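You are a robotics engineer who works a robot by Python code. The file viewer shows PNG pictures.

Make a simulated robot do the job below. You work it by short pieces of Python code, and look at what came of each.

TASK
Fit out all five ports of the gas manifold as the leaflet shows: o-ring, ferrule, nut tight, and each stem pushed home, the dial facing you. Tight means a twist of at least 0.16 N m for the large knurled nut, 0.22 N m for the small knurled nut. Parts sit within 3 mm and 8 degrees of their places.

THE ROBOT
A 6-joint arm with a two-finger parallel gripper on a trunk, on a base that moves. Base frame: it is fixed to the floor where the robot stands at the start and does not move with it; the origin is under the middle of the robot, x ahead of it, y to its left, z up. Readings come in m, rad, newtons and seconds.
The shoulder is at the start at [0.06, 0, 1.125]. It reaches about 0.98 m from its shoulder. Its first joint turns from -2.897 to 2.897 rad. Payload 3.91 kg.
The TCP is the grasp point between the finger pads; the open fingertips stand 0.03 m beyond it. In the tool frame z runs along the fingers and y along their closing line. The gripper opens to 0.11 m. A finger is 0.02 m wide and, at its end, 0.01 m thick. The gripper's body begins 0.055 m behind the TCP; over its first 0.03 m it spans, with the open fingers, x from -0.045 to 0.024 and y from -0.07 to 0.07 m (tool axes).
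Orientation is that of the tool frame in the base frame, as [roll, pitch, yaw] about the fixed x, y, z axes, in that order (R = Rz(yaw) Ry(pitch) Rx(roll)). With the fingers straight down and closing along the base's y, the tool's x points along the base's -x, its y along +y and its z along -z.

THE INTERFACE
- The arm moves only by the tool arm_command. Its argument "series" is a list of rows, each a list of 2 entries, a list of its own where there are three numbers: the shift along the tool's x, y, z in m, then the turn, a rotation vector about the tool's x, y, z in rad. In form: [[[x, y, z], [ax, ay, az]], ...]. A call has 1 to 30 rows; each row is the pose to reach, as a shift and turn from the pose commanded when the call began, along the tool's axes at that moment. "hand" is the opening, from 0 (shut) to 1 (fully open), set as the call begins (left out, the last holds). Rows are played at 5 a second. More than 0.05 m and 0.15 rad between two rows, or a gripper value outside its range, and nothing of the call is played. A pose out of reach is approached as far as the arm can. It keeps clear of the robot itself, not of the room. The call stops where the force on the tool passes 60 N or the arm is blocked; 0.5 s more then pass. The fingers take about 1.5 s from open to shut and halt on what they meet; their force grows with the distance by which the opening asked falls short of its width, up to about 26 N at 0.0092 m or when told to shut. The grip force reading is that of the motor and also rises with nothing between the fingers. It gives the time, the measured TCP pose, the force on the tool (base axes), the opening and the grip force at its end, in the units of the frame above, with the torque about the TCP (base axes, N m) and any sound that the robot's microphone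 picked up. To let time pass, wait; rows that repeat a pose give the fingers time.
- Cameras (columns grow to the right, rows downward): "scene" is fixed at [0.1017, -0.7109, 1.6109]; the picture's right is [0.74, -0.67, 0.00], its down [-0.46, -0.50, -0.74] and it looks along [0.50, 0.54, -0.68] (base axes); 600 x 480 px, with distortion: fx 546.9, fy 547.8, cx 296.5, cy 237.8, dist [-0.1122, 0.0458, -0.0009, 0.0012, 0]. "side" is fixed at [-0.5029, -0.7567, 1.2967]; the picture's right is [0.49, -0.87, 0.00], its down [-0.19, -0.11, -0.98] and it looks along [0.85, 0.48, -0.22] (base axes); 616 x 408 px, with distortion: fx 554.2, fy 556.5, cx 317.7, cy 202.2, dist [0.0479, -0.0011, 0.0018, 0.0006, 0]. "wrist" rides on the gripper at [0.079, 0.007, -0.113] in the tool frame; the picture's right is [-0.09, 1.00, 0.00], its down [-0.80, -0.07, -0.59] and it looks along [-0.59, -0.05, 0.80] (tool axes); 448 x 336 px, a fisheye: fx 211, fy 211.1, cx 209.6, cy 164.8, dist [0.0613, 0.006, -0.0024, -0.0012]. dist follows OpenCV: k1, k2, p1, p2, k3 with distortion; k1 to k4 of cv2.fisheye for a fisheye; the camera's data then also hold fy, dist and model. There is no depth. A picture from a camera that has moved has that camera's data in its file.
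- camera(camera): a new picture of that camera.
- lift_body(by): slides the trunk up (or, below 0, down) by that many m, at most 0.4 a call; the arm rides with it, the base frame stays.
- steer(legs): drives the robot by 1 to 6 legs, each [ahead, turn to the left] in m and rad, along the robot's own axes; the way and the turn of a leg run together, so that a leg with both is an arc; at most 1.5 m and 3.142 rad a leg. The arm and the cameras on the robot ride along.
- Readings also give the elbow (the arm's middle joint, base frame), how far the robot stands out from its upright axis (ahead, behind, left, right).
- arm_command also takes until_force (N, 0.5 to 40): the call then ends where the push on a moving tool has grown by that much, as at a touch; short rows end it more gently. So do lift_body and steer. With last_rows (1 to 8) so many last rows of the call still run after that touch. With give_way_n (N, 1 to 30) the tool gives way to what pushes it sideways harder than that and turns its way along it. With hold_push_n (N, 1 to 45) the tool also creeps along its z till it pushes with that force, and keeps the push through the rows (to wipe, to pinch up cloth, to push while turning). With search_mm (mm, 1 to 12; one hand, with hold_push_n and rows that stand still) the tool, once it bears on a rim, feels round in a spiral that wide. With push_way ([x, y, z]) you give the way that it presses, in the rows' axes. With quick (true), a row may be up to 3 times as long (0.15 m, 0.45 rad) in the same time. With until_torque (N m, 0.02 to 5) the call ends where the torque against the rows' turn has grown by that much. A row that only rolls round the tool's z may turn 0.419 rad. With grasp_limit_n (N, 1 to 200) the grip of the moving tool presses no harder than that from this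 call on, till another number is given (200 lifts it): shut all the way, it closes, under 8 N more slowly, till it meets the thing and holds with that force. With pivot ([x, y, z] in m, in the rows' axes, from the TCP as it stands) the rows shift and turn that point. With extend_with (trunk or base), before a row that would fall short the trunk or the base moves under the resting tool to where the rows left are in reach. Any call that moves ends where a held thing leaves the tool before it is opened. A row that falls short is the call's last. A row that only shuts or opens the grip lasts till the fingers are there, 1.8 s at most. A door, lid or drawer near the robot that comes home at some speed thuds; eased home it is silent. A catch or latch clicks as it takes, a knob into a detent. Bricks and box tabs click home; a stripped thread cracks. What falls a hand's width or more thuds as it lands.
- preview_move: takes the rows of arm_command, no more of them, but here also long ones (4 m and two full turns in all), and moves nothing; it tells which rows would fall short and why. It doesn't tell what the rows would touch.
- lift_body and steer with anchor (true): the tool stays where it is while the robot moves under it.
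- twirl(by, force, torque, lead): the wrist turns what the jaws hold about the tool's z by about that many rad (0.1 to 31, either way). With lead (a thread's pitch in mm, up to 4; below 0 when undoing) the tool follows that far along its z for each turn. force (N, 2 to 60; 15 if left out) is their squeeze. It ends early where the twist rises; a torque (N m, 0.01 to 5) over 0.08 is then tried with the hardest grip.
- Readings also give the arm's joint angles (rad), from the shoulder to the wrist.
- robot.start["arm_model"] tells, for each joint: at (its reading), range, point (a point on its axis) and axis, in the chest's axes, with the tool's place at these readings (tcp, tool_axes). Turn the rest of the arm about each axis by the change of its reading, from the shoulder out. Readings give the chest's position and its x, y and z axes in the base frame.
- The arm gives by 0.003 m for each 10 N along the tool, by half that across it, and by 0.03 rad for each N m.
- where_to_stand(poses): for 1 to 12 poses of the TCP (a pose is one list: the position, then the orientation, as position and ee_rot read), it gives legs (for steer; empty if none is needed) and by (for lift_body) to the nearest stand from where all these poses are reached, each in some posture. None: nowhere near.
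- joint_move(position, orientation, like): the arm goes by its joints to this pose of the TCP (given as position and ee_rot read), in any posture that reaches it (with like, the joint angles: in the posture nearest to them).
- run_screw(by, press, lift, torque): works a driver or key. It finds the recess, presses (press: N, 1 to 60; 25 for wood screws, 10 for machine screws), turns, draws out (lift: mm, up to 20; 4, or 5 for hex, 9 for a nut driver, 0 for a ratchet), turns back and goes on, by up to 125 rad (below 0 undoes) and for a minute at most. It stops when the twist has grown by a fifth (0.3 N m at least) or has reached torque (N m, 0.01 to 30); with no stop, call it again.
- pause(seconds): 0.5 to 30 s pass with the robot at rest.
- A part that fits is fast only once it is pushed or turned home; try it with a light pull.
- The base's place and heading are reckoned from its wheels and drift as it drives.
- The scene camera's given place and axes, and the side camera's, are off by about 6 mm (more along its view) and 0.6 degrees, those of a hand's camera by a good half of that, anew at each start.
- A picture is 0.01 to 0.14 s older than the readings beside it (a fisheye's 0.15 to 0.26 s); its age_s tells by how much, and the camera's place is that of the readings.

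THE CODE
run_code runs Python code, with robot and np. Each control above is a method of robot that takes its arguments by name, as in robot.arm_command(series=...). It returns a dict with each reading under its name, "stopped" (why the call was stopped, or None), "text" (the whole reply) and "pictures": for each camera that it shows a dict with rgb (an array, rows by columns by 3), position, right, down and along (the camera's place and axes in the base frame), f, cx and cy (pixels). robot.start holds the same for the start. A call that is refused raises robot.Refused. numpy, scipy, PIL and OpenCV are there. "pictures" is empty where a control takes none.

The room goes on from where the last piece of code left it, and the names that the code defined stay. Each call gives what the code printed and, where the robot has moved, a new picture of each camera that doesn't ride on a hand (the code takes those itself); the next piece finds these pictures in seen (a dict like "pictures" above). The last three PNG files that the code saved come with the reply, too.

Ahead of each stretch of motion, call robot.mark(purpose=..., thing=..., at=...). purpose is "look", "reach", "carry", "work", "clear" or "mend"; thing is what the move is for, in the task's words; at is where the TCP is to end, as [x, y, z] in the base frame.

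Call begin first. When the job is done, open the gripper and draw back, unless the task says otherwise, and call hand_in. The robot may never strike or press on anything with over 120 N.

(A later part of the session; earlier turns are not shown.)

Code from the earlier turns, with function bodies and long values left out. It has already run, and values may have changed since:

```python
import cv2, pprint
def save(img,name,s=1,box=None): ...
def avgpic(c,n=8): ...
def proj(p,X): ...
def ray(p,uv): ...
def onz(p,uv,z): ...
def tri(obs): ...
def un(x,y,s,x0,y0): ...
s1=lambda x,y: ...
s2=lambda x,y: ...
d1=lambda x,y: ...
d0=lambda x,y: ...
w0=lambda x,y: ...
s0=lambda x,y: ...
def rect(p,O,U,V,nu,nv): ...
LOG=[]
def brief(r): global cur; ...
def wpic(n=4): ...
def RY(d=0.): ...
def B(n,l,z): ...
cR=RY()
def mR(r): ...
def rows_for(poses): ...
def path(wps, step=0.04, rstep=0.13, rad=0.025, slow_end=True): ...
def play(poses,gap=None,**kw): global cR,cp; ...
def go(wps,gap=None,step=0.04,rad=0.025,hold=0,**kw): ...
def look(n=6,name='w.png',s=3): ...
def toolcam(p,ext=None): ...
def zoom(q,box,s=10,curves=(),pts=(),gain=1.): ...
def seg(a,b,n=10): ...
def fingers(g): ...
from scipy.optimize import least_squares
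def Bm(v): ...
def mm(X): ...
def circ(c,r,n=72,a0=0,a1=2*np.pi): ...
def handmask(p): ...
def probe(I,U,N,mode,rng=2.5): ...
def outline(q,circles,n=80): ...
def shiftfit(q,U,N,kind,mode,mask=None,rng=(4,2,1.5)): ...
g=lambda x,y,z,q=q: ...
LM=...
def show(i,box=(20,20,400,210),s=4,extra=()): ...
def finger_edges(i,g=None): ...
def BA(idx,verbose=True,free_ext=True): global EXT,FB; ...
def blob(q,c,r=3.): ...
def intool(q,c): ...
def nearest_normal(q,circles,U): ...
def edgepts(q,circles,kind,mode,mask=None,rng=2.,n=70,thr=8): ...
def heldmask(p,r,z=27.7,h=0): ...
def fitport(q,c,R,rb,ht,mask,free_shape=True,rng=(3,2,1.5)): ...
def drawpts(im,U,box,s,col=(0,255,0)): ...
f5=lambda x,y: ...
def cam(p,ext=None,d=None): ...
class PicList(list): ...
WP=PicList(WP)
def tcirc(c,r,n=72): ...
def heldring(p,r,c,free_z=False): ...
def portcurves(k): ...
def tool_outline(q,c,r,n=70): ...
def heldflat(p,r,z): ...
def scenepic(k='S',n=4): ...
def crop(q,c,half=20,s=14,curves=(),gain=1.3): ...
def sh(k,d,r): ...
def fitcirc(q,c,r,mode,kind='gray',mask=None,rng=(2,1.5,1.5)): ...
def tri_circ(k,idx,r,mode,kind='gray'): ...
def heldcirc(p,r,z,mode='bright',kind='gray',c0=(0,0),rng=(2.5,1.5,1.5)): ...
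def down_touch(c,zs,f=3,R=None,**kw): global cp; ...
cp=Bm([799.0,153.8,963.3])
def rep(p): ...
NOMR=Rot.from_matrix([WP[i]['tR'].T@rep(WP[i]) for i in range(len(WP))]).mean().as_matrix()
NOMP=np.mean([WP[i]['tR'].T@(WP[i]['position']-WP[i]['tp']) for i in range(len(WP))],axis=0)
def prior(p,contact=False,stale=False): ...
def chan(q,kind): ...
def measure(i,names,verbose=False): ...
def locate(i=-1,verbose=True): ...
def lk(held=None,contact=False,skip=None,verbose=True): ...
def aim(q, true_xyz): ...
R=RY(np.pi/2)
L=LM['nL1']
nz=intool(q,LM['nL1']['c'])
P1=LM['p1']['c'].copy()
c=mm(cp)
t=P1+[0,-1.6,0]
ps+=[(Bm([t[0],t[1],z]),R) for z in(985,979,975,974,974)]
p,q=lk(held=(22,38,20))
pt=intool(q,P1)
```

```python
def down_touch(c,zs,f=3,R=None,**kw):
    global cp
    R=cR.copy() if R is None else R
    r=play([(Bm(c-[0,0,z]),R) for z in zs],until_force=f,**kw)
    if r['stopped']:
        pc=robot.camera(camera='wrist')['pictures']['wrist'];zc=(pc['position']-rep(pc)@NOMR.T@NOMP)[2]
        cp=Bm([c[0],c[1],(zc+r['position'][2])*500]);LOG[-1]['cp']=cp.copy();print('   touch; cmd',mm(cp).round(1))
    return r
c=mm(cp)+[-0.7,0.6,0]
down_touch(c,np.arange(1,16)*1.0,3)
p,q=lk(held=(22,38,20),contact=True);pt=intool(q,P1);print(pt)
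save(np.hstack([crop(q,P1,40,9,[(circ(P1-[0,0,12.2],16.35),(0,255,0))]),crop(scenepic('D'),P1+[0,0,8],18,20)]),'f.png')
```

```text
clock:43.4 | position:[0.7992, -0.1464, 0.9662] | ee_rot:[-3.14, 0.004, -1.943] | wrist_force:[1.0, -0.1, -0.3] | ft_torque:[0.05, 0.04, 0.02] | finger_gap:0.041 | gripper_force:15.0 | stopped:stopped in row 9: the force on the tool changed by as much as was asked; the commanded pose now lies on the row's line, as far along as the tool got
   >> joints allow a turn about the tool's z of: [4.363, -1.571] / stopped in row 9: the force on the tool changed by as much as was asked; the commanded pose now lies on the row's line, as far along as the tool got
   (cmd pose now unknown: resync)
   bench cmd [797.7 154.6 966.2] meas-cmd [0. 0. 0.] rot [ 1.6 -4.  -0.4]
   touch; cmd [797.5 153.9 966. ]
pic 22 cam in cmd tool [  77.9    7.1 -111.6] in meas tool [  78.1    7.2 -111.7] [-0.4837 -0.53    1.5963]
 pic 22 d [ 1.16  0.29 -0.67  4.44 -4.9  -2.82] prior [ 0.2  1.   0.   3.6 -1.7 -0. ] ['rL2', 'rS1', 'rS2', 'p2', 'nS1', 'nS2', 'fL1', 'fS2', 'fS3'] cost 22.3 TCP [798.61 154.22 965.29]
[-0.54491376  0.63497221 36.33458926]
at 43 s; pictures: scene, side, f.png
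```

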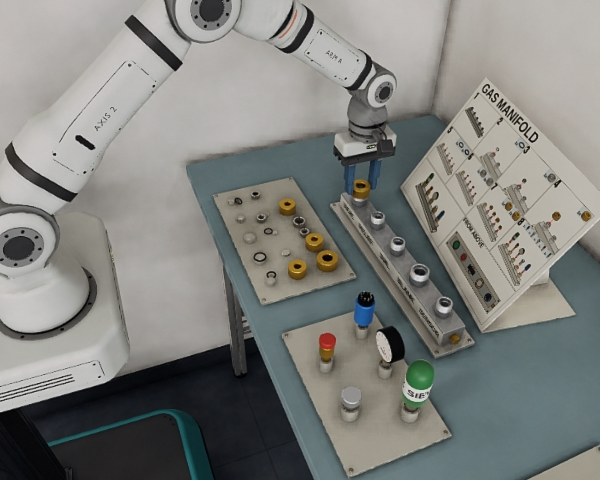

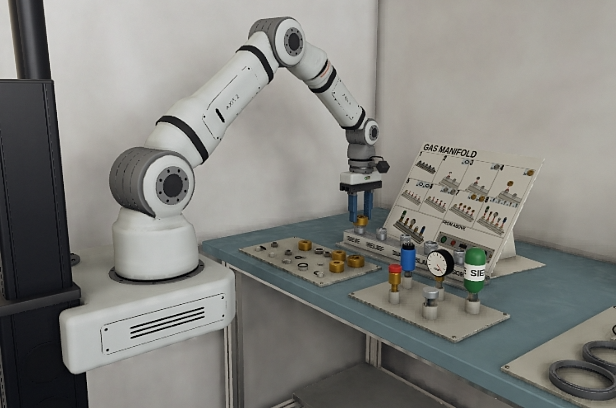

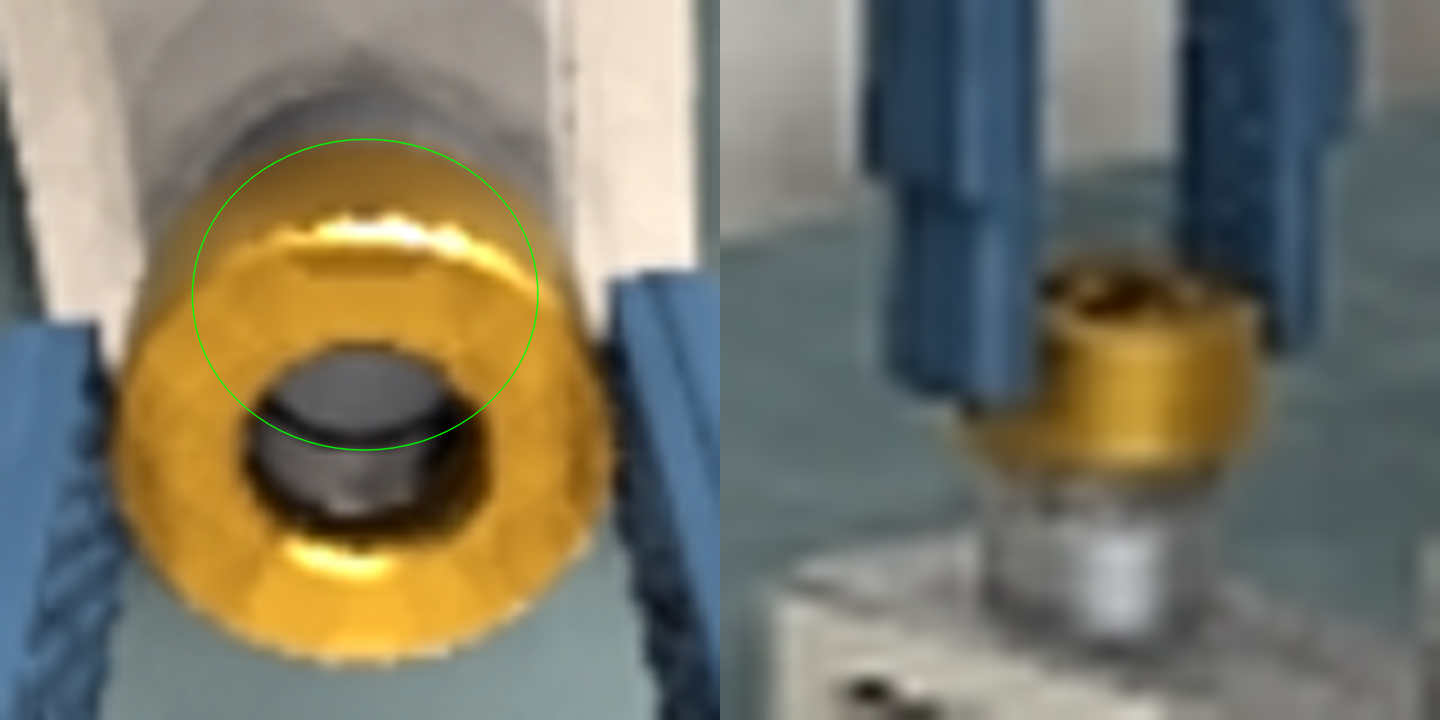

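```python
YAW=np.pi/2
def truez(q): return mm(q['tp'])[2]
robot.mark(purpose='work',thing='large knurled nut',at=Bm([P1[0],P1[1],961]).tolist())
z0=truez(q)
an=np.r_[0,0.15,np.arange(0.4,4.21,0.38)]
r=play([(cp,RY(YAW-a)) for a in an]+[(cp,RY(YAW-an[-1]))],hold_push_n=4,until_torque=0.12)
def yaw_of(r): 
    M=mR(r)@RY().T;return np.arctan2(M[1,0],M[0,0])
print('yaw',yaw_of(r),YAW-an[-1])
cp=Bm([797.5,153.9,mm(r['position'])[2]]);cR=RY(yaw_of(r)) if r['stopped'] else cR
p,q=lk(held=(22,38,20),contact=True);pt=intool(q,P1);print(pt,truez(q)-z0,heldcirc(p,9.6,18.8,'up','R'))
save(np.vstack([show(-1,(20,10,380,200),4),np.hstack([crop(q,P1,40,9),crop(scenepic('D'),P1+[0,0,8],18,20)])]),'f.png')
```

```text
clock:46.6 | position:[0.8001, -0.1457, 0.9645] | ee_rot:[-3.14, 0.0, 0.139] | wrist_force:[2.4, -1.1, 2.0] | ft_torque:[0.0, -0.03, 0.04] | finger_gap:0.041 | gripper_force:15.0 | stopped:None
   >> joints allow a turn about the tool's z of: [0.175, -5.76]
   (cmd pose now unknown: resync)
   bench cmd [798.2 155.6 964.5] meas-cmd [0. 0. 0.] rot [1.6 0.  0.8]
yaw -2.630000430012933 -2.6292036732051036
pic 23 cam in cmd tool [  79.7    5.1 -113.1] in meas tool [  78.2    5.9 -113.1] [-0.4779 -0.5257  1.597 ]
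[-0.29388672  1.18462869 35.9046307 ] -0.4271113048338293 (array([-0.2 ,  0.46, 18.8 ]), np.float64(0.8), np.float64(0.35))
at 47 s; pictures: scene, side, f.png
```

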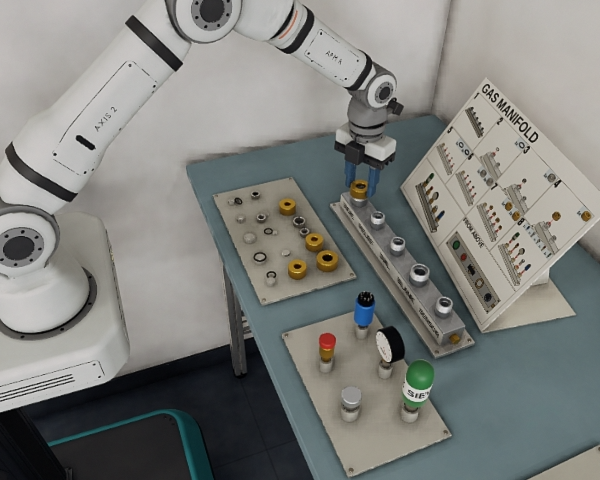

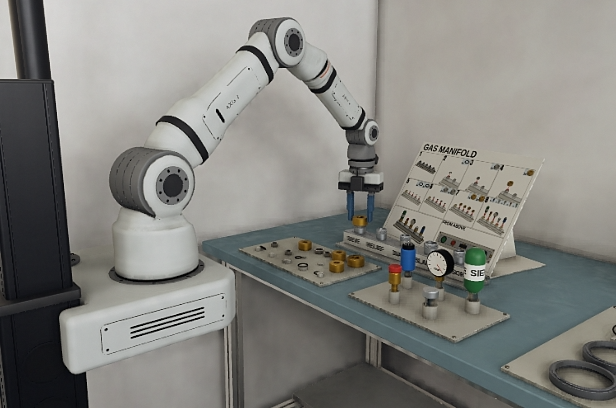

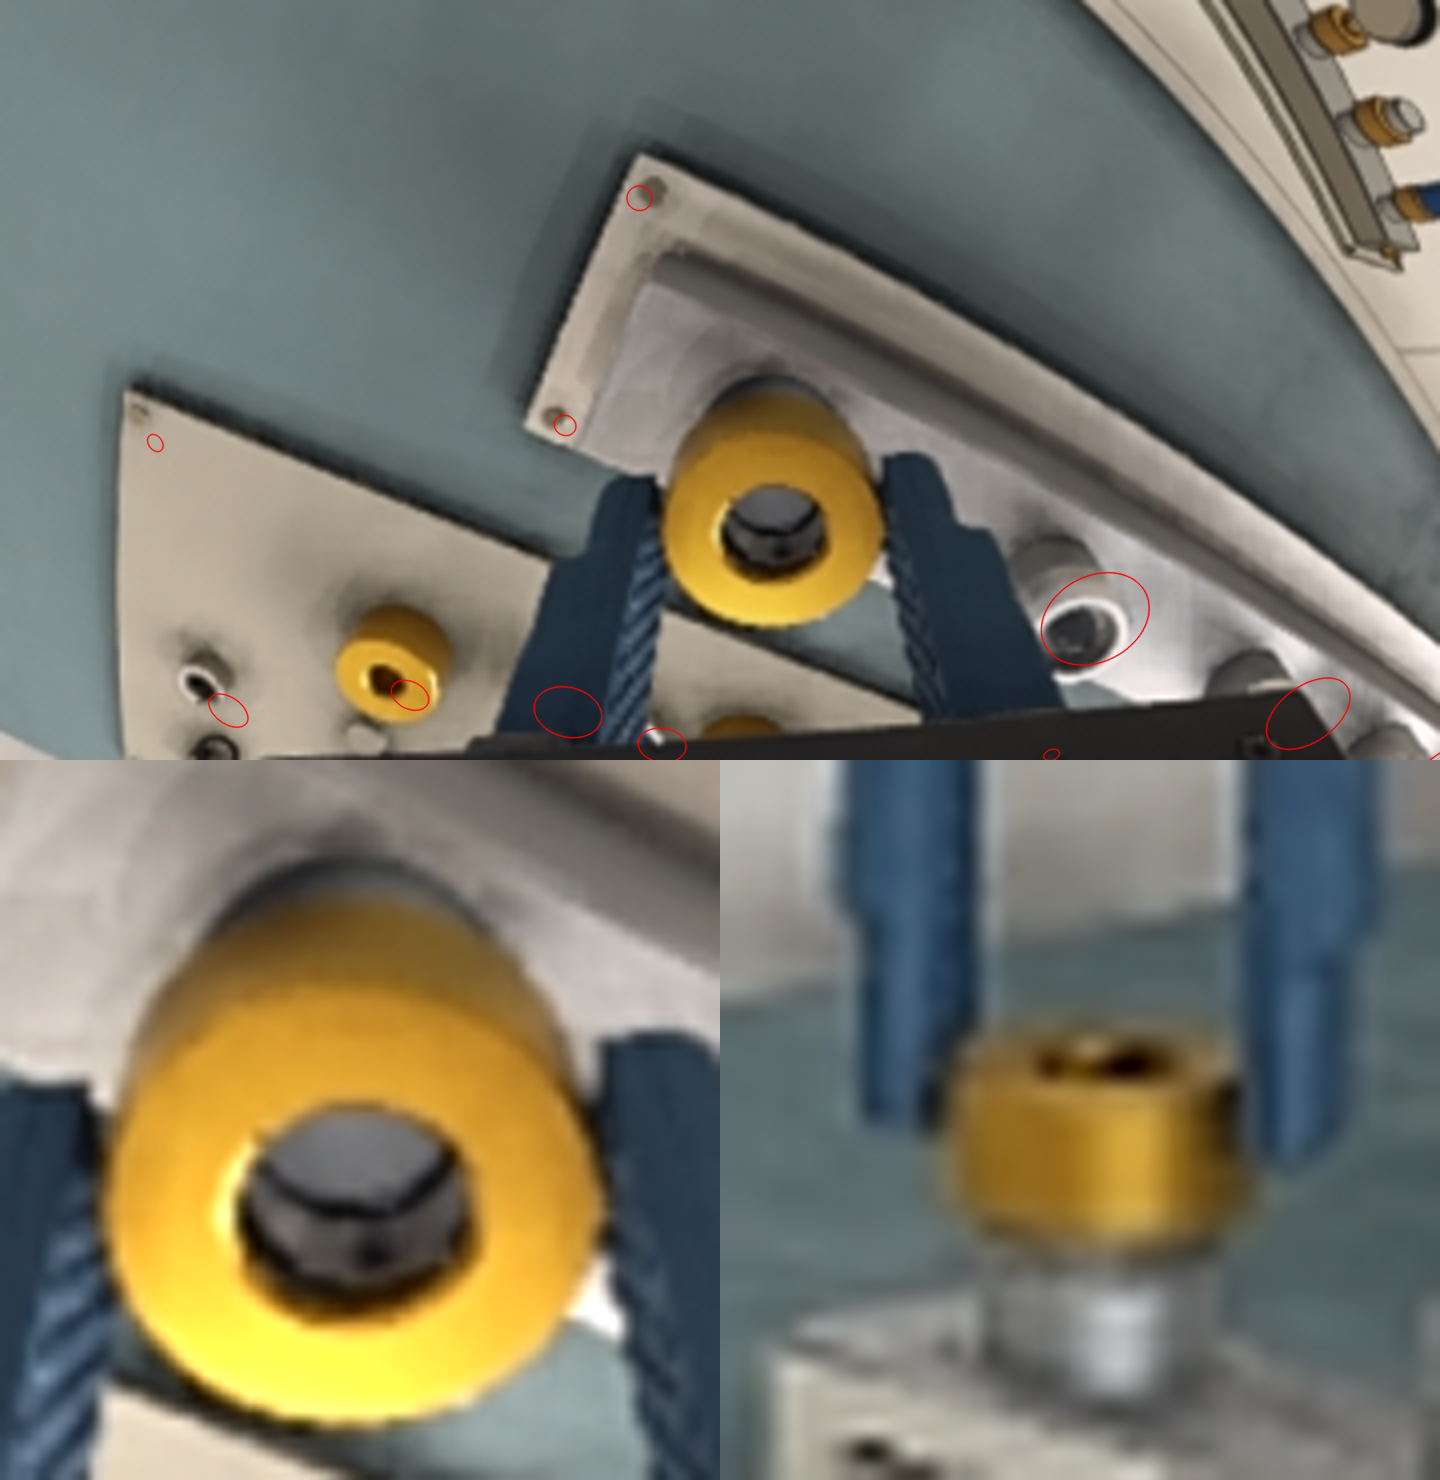

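```python
p=WP[23];p['sig'][5]=200
q=cam(p);man={'nS1':un(385,679,4,20,10),'fS1':un(201,686,4,20,10),'sc3':un(138,413,4,20,10),'ms1':un(553,417,4,20,10),'ms2':un(653,189,4,20,10),'p2':un(1080,637,4,20,10)}
X=Bm(np.array([LM[n]['c'] for n in man]));U=np.array(list(man.values()))
f=least_squares(lambda d:np.r_[(proj(cam(p,None,d/1000),X)-U).ravel()/.6,(d-p['d0'])/p['sig']],p['d0']);p['d']=f.x/1000;print(f.x.round(1))
q=locate(23);print(intool(q,P1),truez(q)-z0)
Dn=scenepic('D');Sn=scenepic()
def nutfit(qs,c,Rn,h=19.5):
    # height of a nut on a port from the fixed cameras' silhouettes
    out=[]
    for q in qs:
        U,N=outline(q,[(c,Rn),(c-[0,0,h],Rn)]);m=cv2.dilate((chan(q,'blue')>35).astype(np.uint8),np.ones((3,3),np.uint8))>0
        out.append(shiftfit(q,U,N,'RB','down',m))
    return out
print(nutfit([Sn,Dn],P1+[0,0,17],20.7))
```

```text
[ 0.7  1.6 -0.2  2.2 -0.7 59.8]
 pic 23 d [ 1.78  1.73  0.14  2.36 -1.09 60.88] prior [ 0.3  2.1  0.4  2.6 -0.4 -0.6] ['p2', 'sc2', 'sc3', 'ms1', 'nS1', 'fS1'] cost 10.2 TCP [799.28 155.63 964.64]
[-1.40280176  0.03268677 35.67876081] -0.6527738111713006
[(array([ 0.14184508,  0.1843802 , -0.30530641]), np.float64(0.09963419454381578), np.float64(0.6875)), (array([ 0.64073874, -0.40983863, -0.16494884]), np.float64(0.09050384720469919), np.float64(0.7625))]
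at 47 s; pictures: none, as the robot has not moved
```

```python
r=brief(robot.twirl(by=25,force=15,torque=0.24,lead=1.5));print(r['text']);print(mm(r['position']),yaw_of(r))
cp=Bm([797.5,153.9,mm(r['position'])[2]]);cR=RY(yaw_of(r))
p,q=lk(held=(22,38,20),contact=True);pt=intool(q,P1);print(pt,truez(q)-z0)
Dn=scenepic('D');Sn=scenepic();print(nutfit([Sn,Dn],P1+[0,0,14],20.7))
save(np.vstack([show(-1,(20,10,380,200),4),np.hstack([crop(q,P1,40,9),crop(Dn,P1+[0,0,8],18,20)])]),'f.png')
```

```text
clock:105.8 | position:[0.7999, -0.1449, 0.961] | ee_rot:[3.138, -0.008, 0.311] | wrist_force:[-0.8, 0.4, -0.2] | ft_torque:[0.01, 0.02, 0.01] | finger_gap:0.0626 | gripper_force:0.1 | stopped:None
   >> mean force: [0.03, -0.28, -0.61] / fingers rolled: 15.533 / strokes: 6
clock: 105.8
position: [0.7999, -0.1449, 0.961]
ee_rot: [3.138, -0.008, 0.311]
wrist_force: [-0.8, 0.4, -0.2]
mean force: [0.03, -0.28, -0.61]
ft_torque: [0.01, 0.02, 0.01]
finger_gap: 0.0626
gripper_force: 0.1
joint angles: [-0.19, 0.81, 0.0, 1.454, 0.0, 0.869, 2.648]
elbow: [0.4938, -0.0866, 1.3758]
trunk travel left (down, up): [-0.55, 0.06]
robot x, y, heading: [0.1289, -0.0131, -0.371]
stands out: [0.765, 0.26, 0.263, 0.263]
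chest position: [0.1298, -0.0087, 1.1246]
chest axes: [[0.931, -0.3651, -0.0002], [0.3651, 0.931, 0.0], [0.0002, 0.0, 1.0]]
fingers rolled: 15.533
strokes: 6
[797.76434917 156.23080102 961.        ] -2.4579951470541967
pic 24 cam in cmd tool [  80.     4.5 -112. ] in meas tool [  79.3    6.6 -111.3] [-0.4782 -0.5179  1.6002]
 pic 24 d [ 1.19  2.41 -0.78  2.2  -9.15 -1.25] prior [ 0.2  2.7 -0.4  2.4 -8.3 -0.5] ['sc2', 'sc3', 'ms1', 'nS1', 'fS1'] cost 9.4 TCP [798.69 156.31 960.22]
[-1.55704254  0.60661413 31.252817  ] -5.072301505603946
[(array([ 0.17068116,  0.45874917, -0.3244421 ]), np.float64(0.09458222322981814), np.float64(1.0)), (array([ 0.63500233, -0.1952333 , -0.12853432]), np.float64(0.10176180316137733), np.float64(1.0))]
at 106 s; pictures: scene, side, f.png
```

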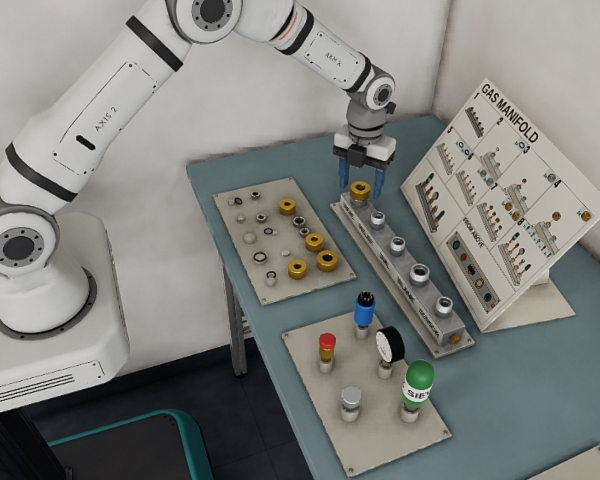

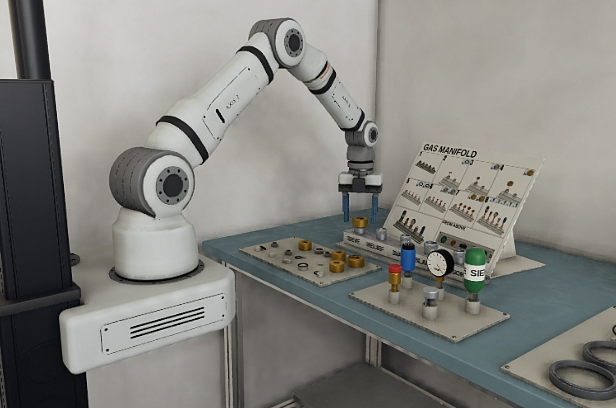

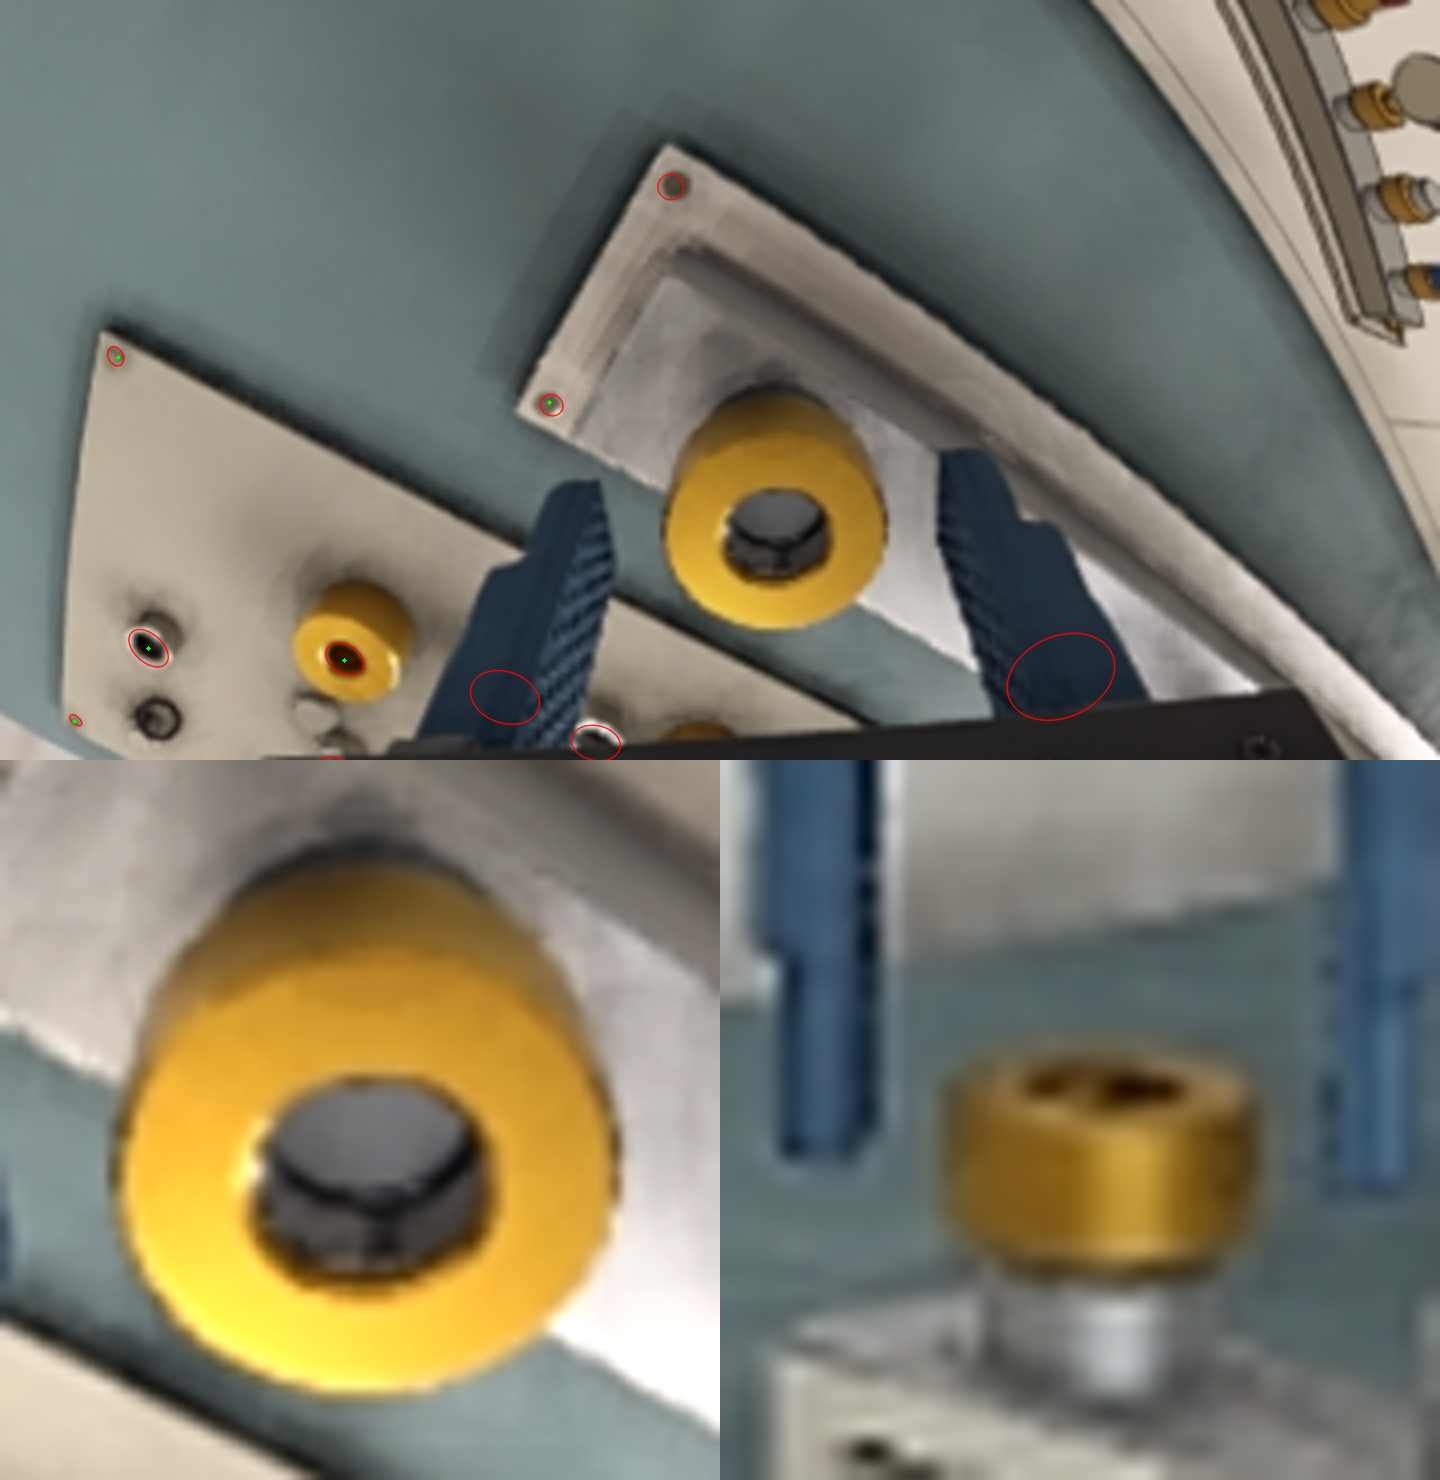

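```python
r=brief(robot.twirl(by=12,force=15,torque=0.24,lead=1.5));print(r['text']);print(mm(r['position']),yaw_of(r))
cp=Bm([797.5,153.9,mm(r['position'])[2]]);cR=RY(yaw_of(r))
p,q=lk(held=(22,38,20),contact=True);pt=intool(q,P1);print(pt,truez(q)-z0)
Dn=scenepic('D');Sn=scenepic();print(nutfit([Sn,Dn],P1+[0,0,14],20.7))
save(np.vstack([show(-1,(20,10,380,200),4),np.hstack([crop(q,P1,40,9),crop(Dn,P1+[0,0,8],18,20)])]),'f.png')
```

```text
clock:129.6 | position:[0.7996, -0.1465, 0.9595] | ee_rot:[-3.141, 0.004, 2.625] | wrist_force:[-0.1, -0.1, -0.2] | ft_torque:[-0.01, 0.0, 0.0] | finger_gap:0.0617 | gripper_force:0.0 | stopped:the twist at the wrist rose to the torque asked for
   >> mean force: [0.18, -0.12, 0.14] / fingers rolled: 1.501 / strokes: 3 / stopped: the twist at the wrist rose to the torque asked for
clock: 129.6
position: [0.7996, -0.1465, 0.9595]
ee_rot: [-3.141, 0.004, 2.625]
wrist_force: [-0.1, -0.1, -0.2]
mean force: [0.18, -0.12, 0.14]
ft_torque: [-0.01, 0.0, 0.0]
finger_gap: 0.0617
gripper_force: 0.0
joint angles: [-0.19, 0.813, 0.0, 1.45, -0.003, 0.876, 0.337]
elbow: [0.4947, -0.0848, 1.3728]
trunk travel left (down, up): [-0.55, 0.06]
robot x, y, heading: [0.1289, -0.0131, -0.371]
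stands out: [0.726, 0.26, 0.263, 0.263]
chest position: [0.1298, -0.0087, 1.1246]
chest axes: [[0.931, -0.3651, -0.0002], [0.3651, 0.931, 0.0], [0.0002, -0.0001, 1.0]]
fingers rolled: 1.501
strokes: 3
stopped: the twist at the wrist rose to the torque asked for
[798.06738344 154.63137292 959.5       ] -0.14399766125180294
pic 25 cam in cmd tool [  78.1    8.6 -111.4] in meas tool [  78.2    7.7 -111.7] [-0.4822 -0.5284  1.5975]
 pic 25 d [-0.09  2.13  0.59 -1.45 -1.96 -0.65] prior [ 0.8  0.9 -0.3 -1.3 -2.4 -0.6] ['p2', 'p3', 'p4', 'sc4', 'ms1', 'nL2'] cost 6.9 TCP [797.41 156.03 960.09]
[-0.82570028 -0.94964219 31.13331984] -5.204128120665814
[(array([ 0.10148069,  0.62571626, -0.26630363]), np.float64(0.08911660824099724), np.float64(0.4875)), (array([ 0.66501547, -0.08577499, -0.00438117]), np.float64(0.08004713032174957), np.float64(0.5625))]
at 130 s; pictures: scene, side, f.png
```

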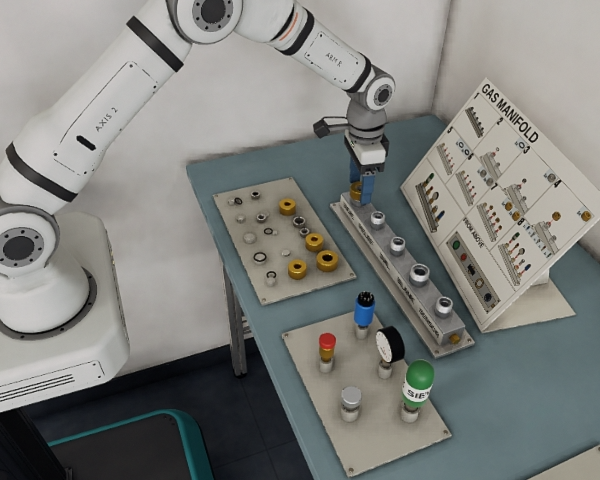

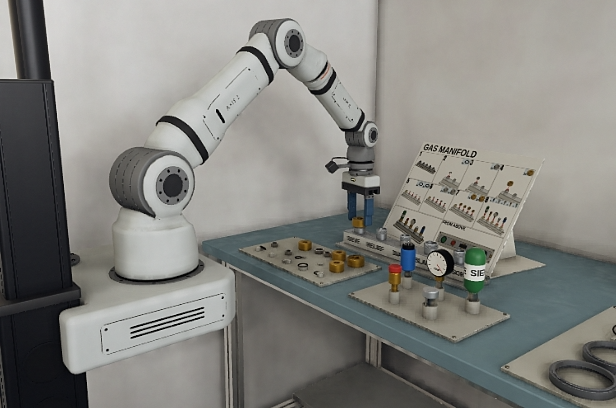

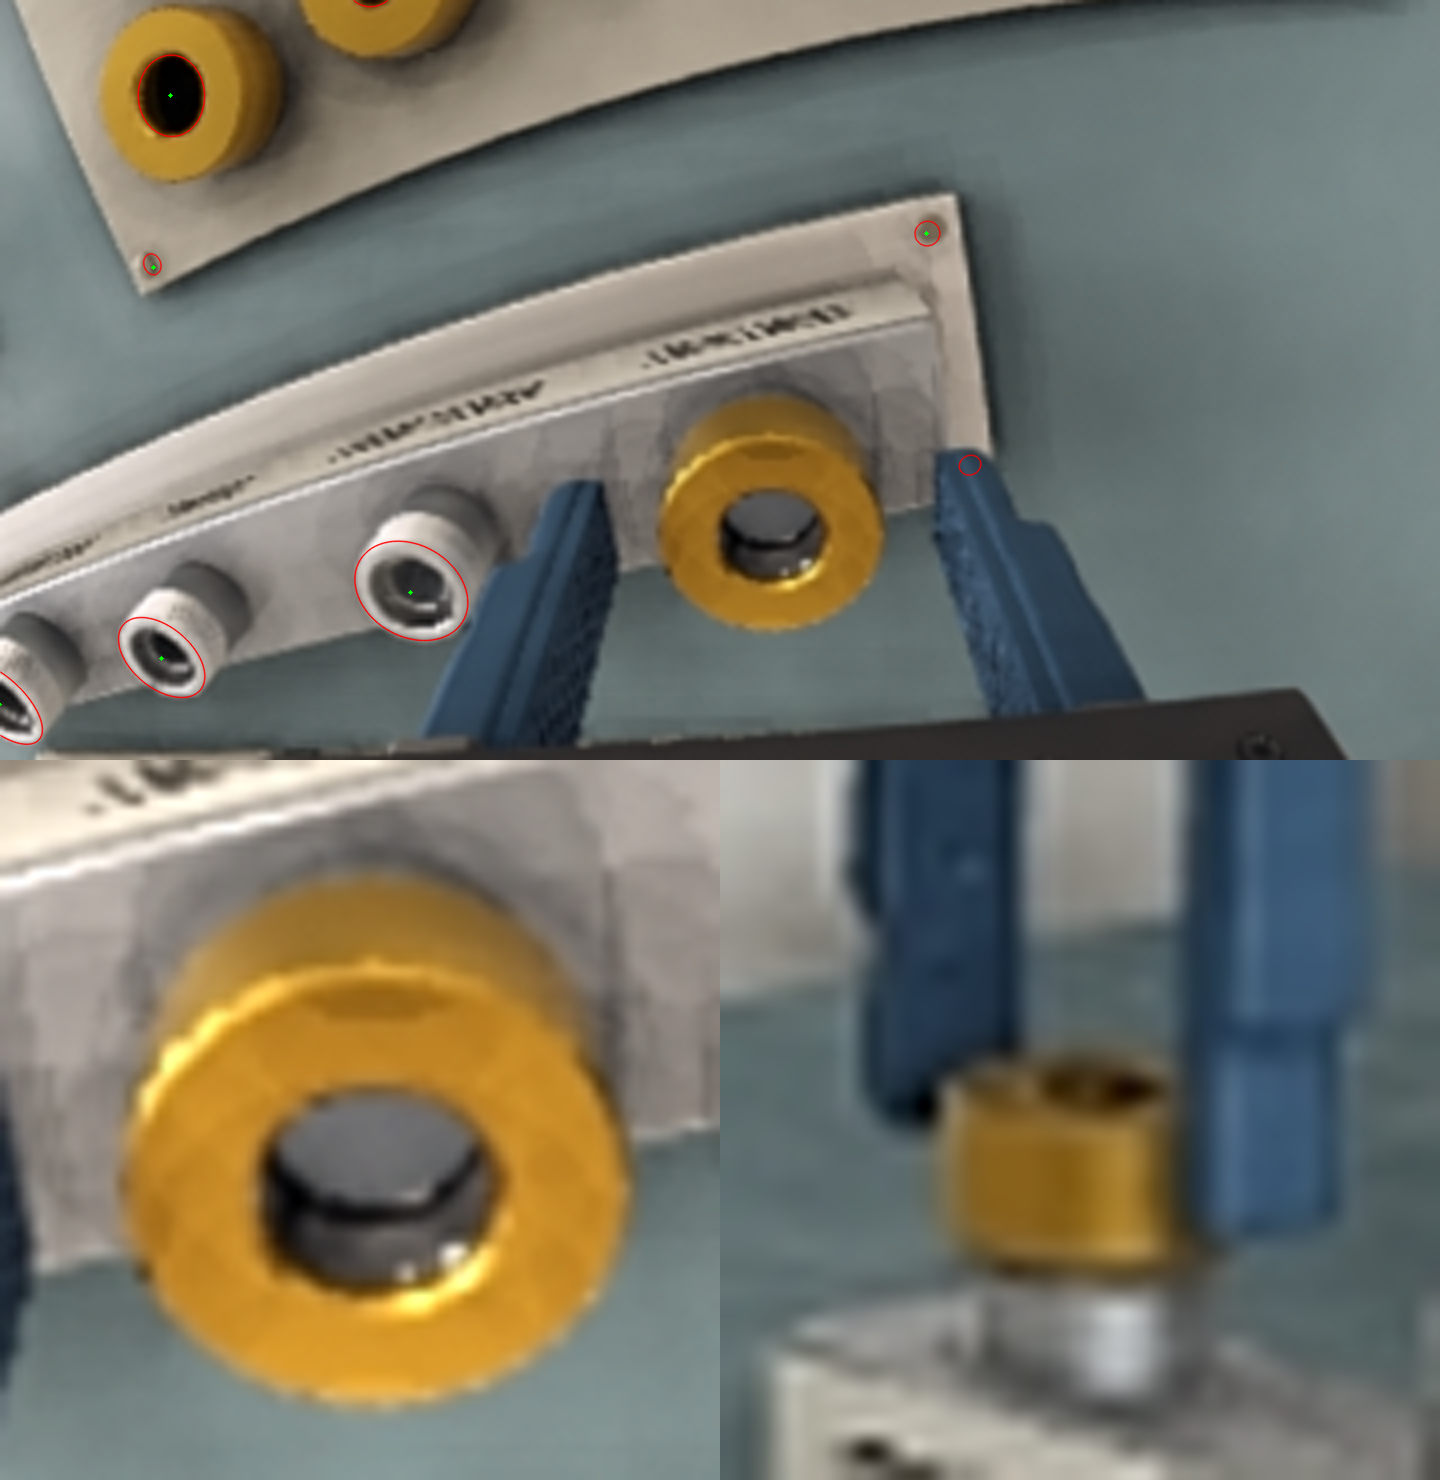

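```python
def topview(q,n0,n1,l0,l1,z,s=6):
    # up = +n (away from robot), left = +l
    l,n=np.meshgrid(np.arange(l1,l0,-1/s),np.arange(n1,n0,-1/s));X=Bm(np.stack([n,l,0*n+z],-1).reshape(-1,3))
    m=proj(q,X).reshape(*n.shape,2).astype(np.float32);im=cv2.remap(q['rgb'],m[...,0],m[...,1],cv2.INTER_CUBIC)
    for v in range(int(np.ceil(n0/10))*10,int(n1),10):
        y=int((n1-v)*s);cv2.line(im,(0,y),(8,y),(255,0,0),1);cv2.putText(im,str(v),(10,y+4),0,.4,(255,0,0),1)
    for v in range(int(np.ceil(l0/10))*10,int(l1),10):
        x=int((l1-v)*s);cv2.line(im,(x,0),(x,8),(255,0,0),1);cv2.putText(im,str(v),(x-10,20),0,.4,(255,0,0),1)
    return im
save(np.vstack([topview(cam(WP[i]),540,640,10,310,z,5) for i,z in((9,872),(1,872),(18,872))]),'f.png')
c3=np.array([574,284,871.])
save(np.vstack([np.hstack([crop(cam(WP[i]),c3,20,12) for i in(2,18,19)]),np.hstack([crop(cam(WP[i]),c3,12,20) for i in('S','D',1)])]),'g.png')
```

```text
at 130 s; pictures: f.png, g.png
```

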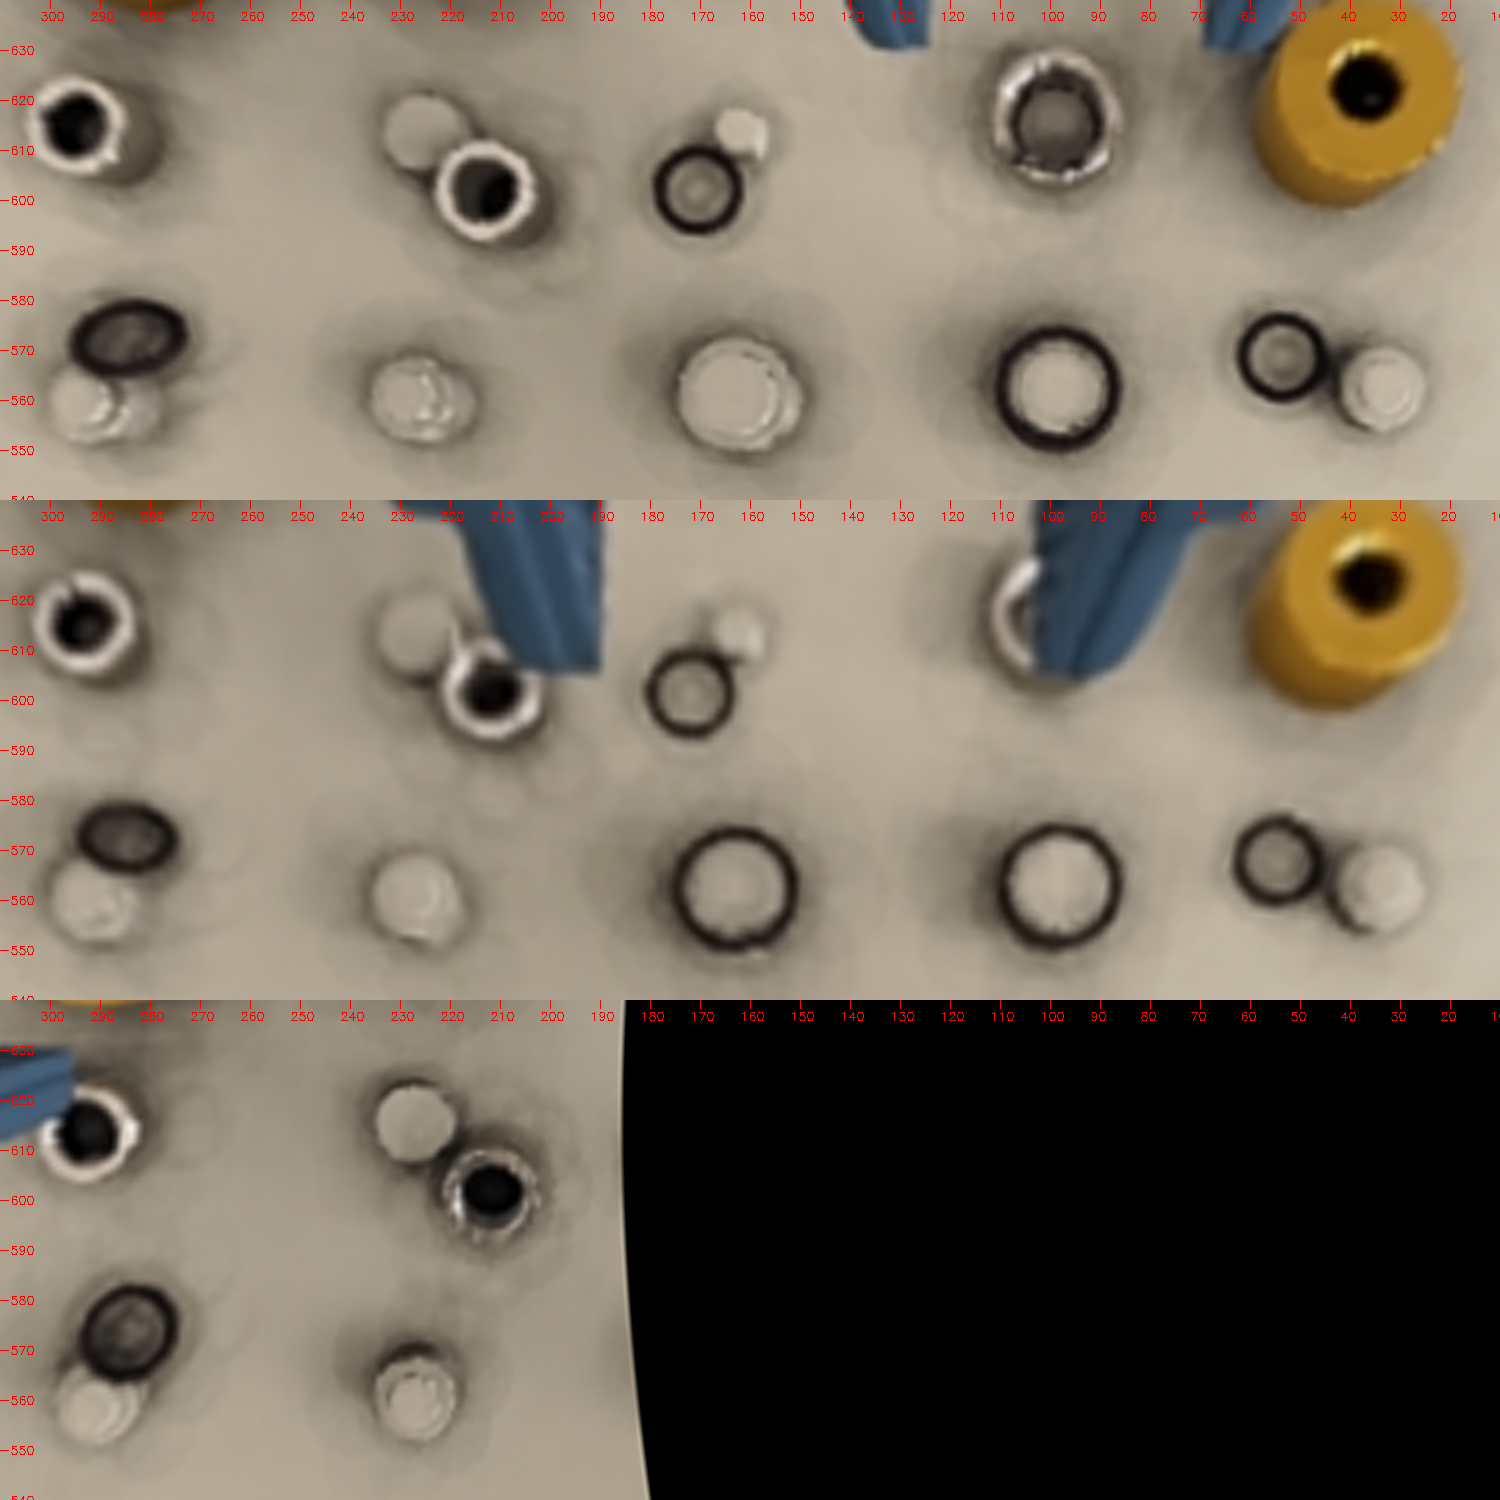

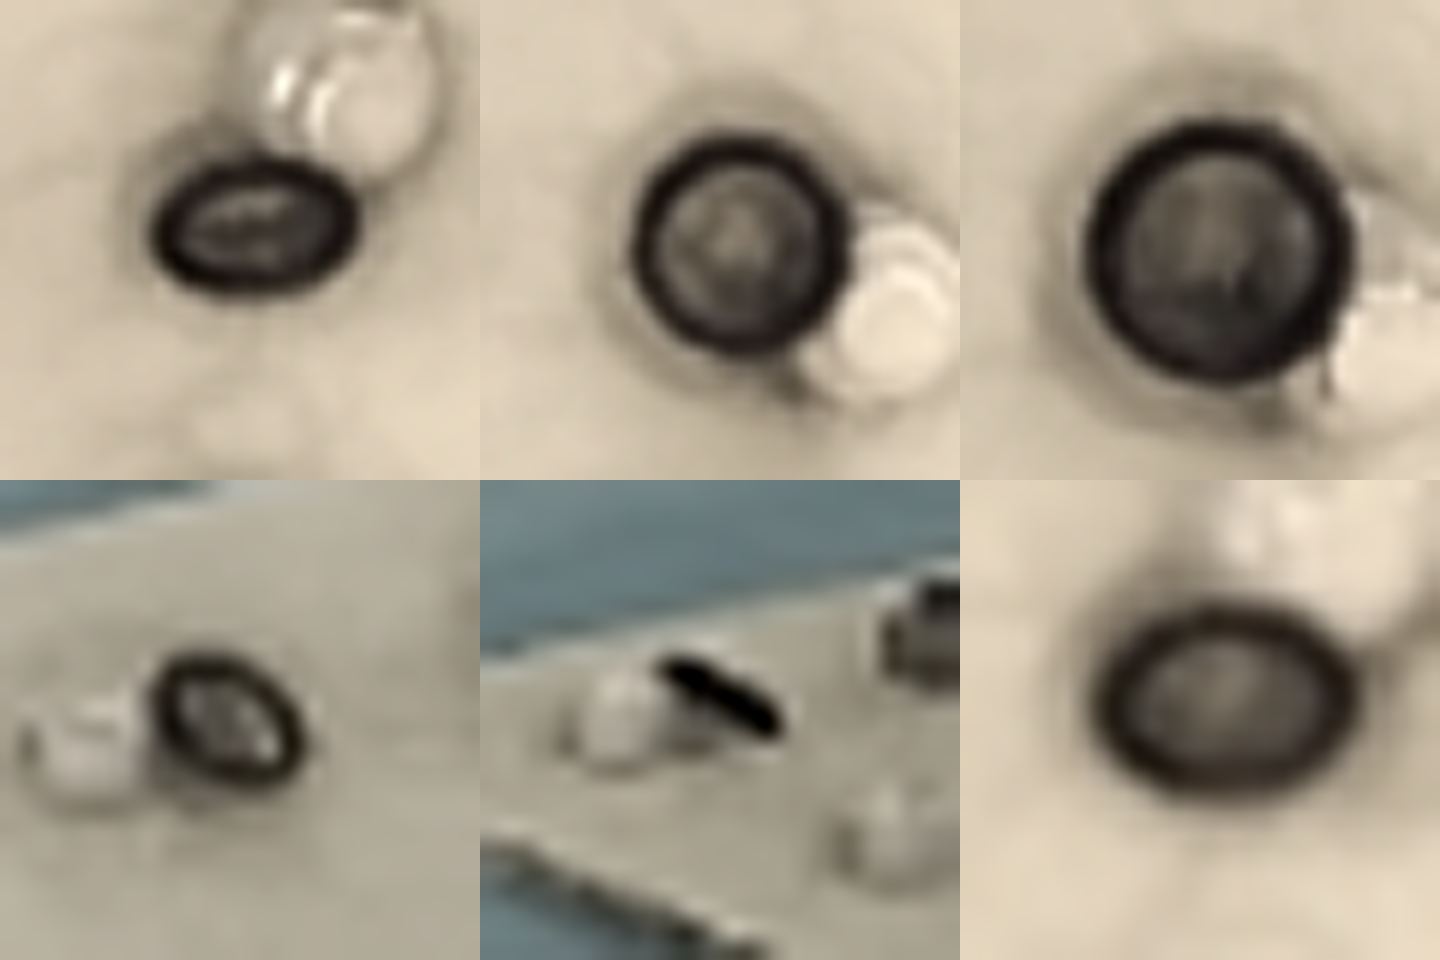

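```python
print('rim in tool at fingertip touch',intool(cam(WP[7]),P1),'ferrule seated',intool(cam(WP[16]),P1))
c=mm(cp);robot.mark(purpose='clear',thing='large knurled nut',at=Bm(c+[0,0,45]).tolist())
LM['N1']=dict(t='hole',c=P1+[0,0,12.5],r=9.6,since=99999)
t=LM['rS2']['c'].copy();R=RY(-0.75);OFF=np.array([0.5,-0.9,0.8])   # usual command offset on the tray
go([(Bm(c+[0,0,45]),cR),(Bm([740,160,1005]),RY(-0.3))],gap=0.062,rad=0.02) if False else None
robot.mark(purpose='reach',thing='small o-ring',at=Bm([t[0],t[1],896]).tolist())
ps=path([(Bm(c+[0,0,45]),cR),(Bm([740,160,1000]),RY(-0.35))],rad=0.03,slow_end=False)
play(ps)
go([(Bm([t[0],t[1],955]+OFF),R),(Bm([t[0],t[1],912]+OFF),R)],gap=0.026,rad=0.04,hold=1)
p,q=lk();print(intool(q,t))
save(show(-1,(20,10,400,200),4),'f.png')
```

```text
rim in tool at fingertip touch [ 1.66208996 -0.01204361 31.21923183] ferrule seated [-0.00929473  0.02508544 34.52711323]
clock:130.7 | position:[0.7478, -0.1203, 1.0016] | ee_rot:[-3.139, 0.006, 2.415] | wrist_force:[-0.2, 0.1, -0.2] | ft_torque:[-0.02, 0.05, -0.04] | finger_gap:0.0617 | gripper_force:0.0 | stopped:None
   >> joints allow a turn about the tool's z of: [2.443, -3.491]
   bench cmd [ 740.  160. 1000.] meas-cmd [0.3 0.2 1.6] rot [ 2.6 -6.   4. ]
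clock:132.3 | position:[0.6276, -0.0589, 0.9133] | ee_rot:[-3.14, 0.006, 2.013] | wrist_force:[0.2, 0.3, 0.1] | ft_torque:[-0.02, -0.02, 0.0] | finger_gap:0.0263 | gripper_force:0.0 | stopped:None
   >> joints allow a turn about the tool's z of: [1.92, -4.014]
   bench cmd [604.4 171.4 912.8] meas-cmd [1.6 2.2 0.5] rot [ 1.6 -6.   6. ]
pic 26 cam in cmd tool [  79.8   10.  -112.6] in meas tool [  78.8    6.7 -112.6] [-0.485  -0.5369  1.6007]
 pic 26 d [ 1.89  1.64  0.76 -6.8  -3.39 -6.01] prior [ 1.   1.2  0.5 -6.6 -3.3 -6.2] ['rL2', 'rS1', 'rS2', 'sc1', 'nS1', 'fS1', 'fS2'] cost 19.9 TCP [606.3  173.09 913.56]
[ 1.56361146 -2.05053701 47.19758081]
at 132 s; pictures: scene, side, f.png
```

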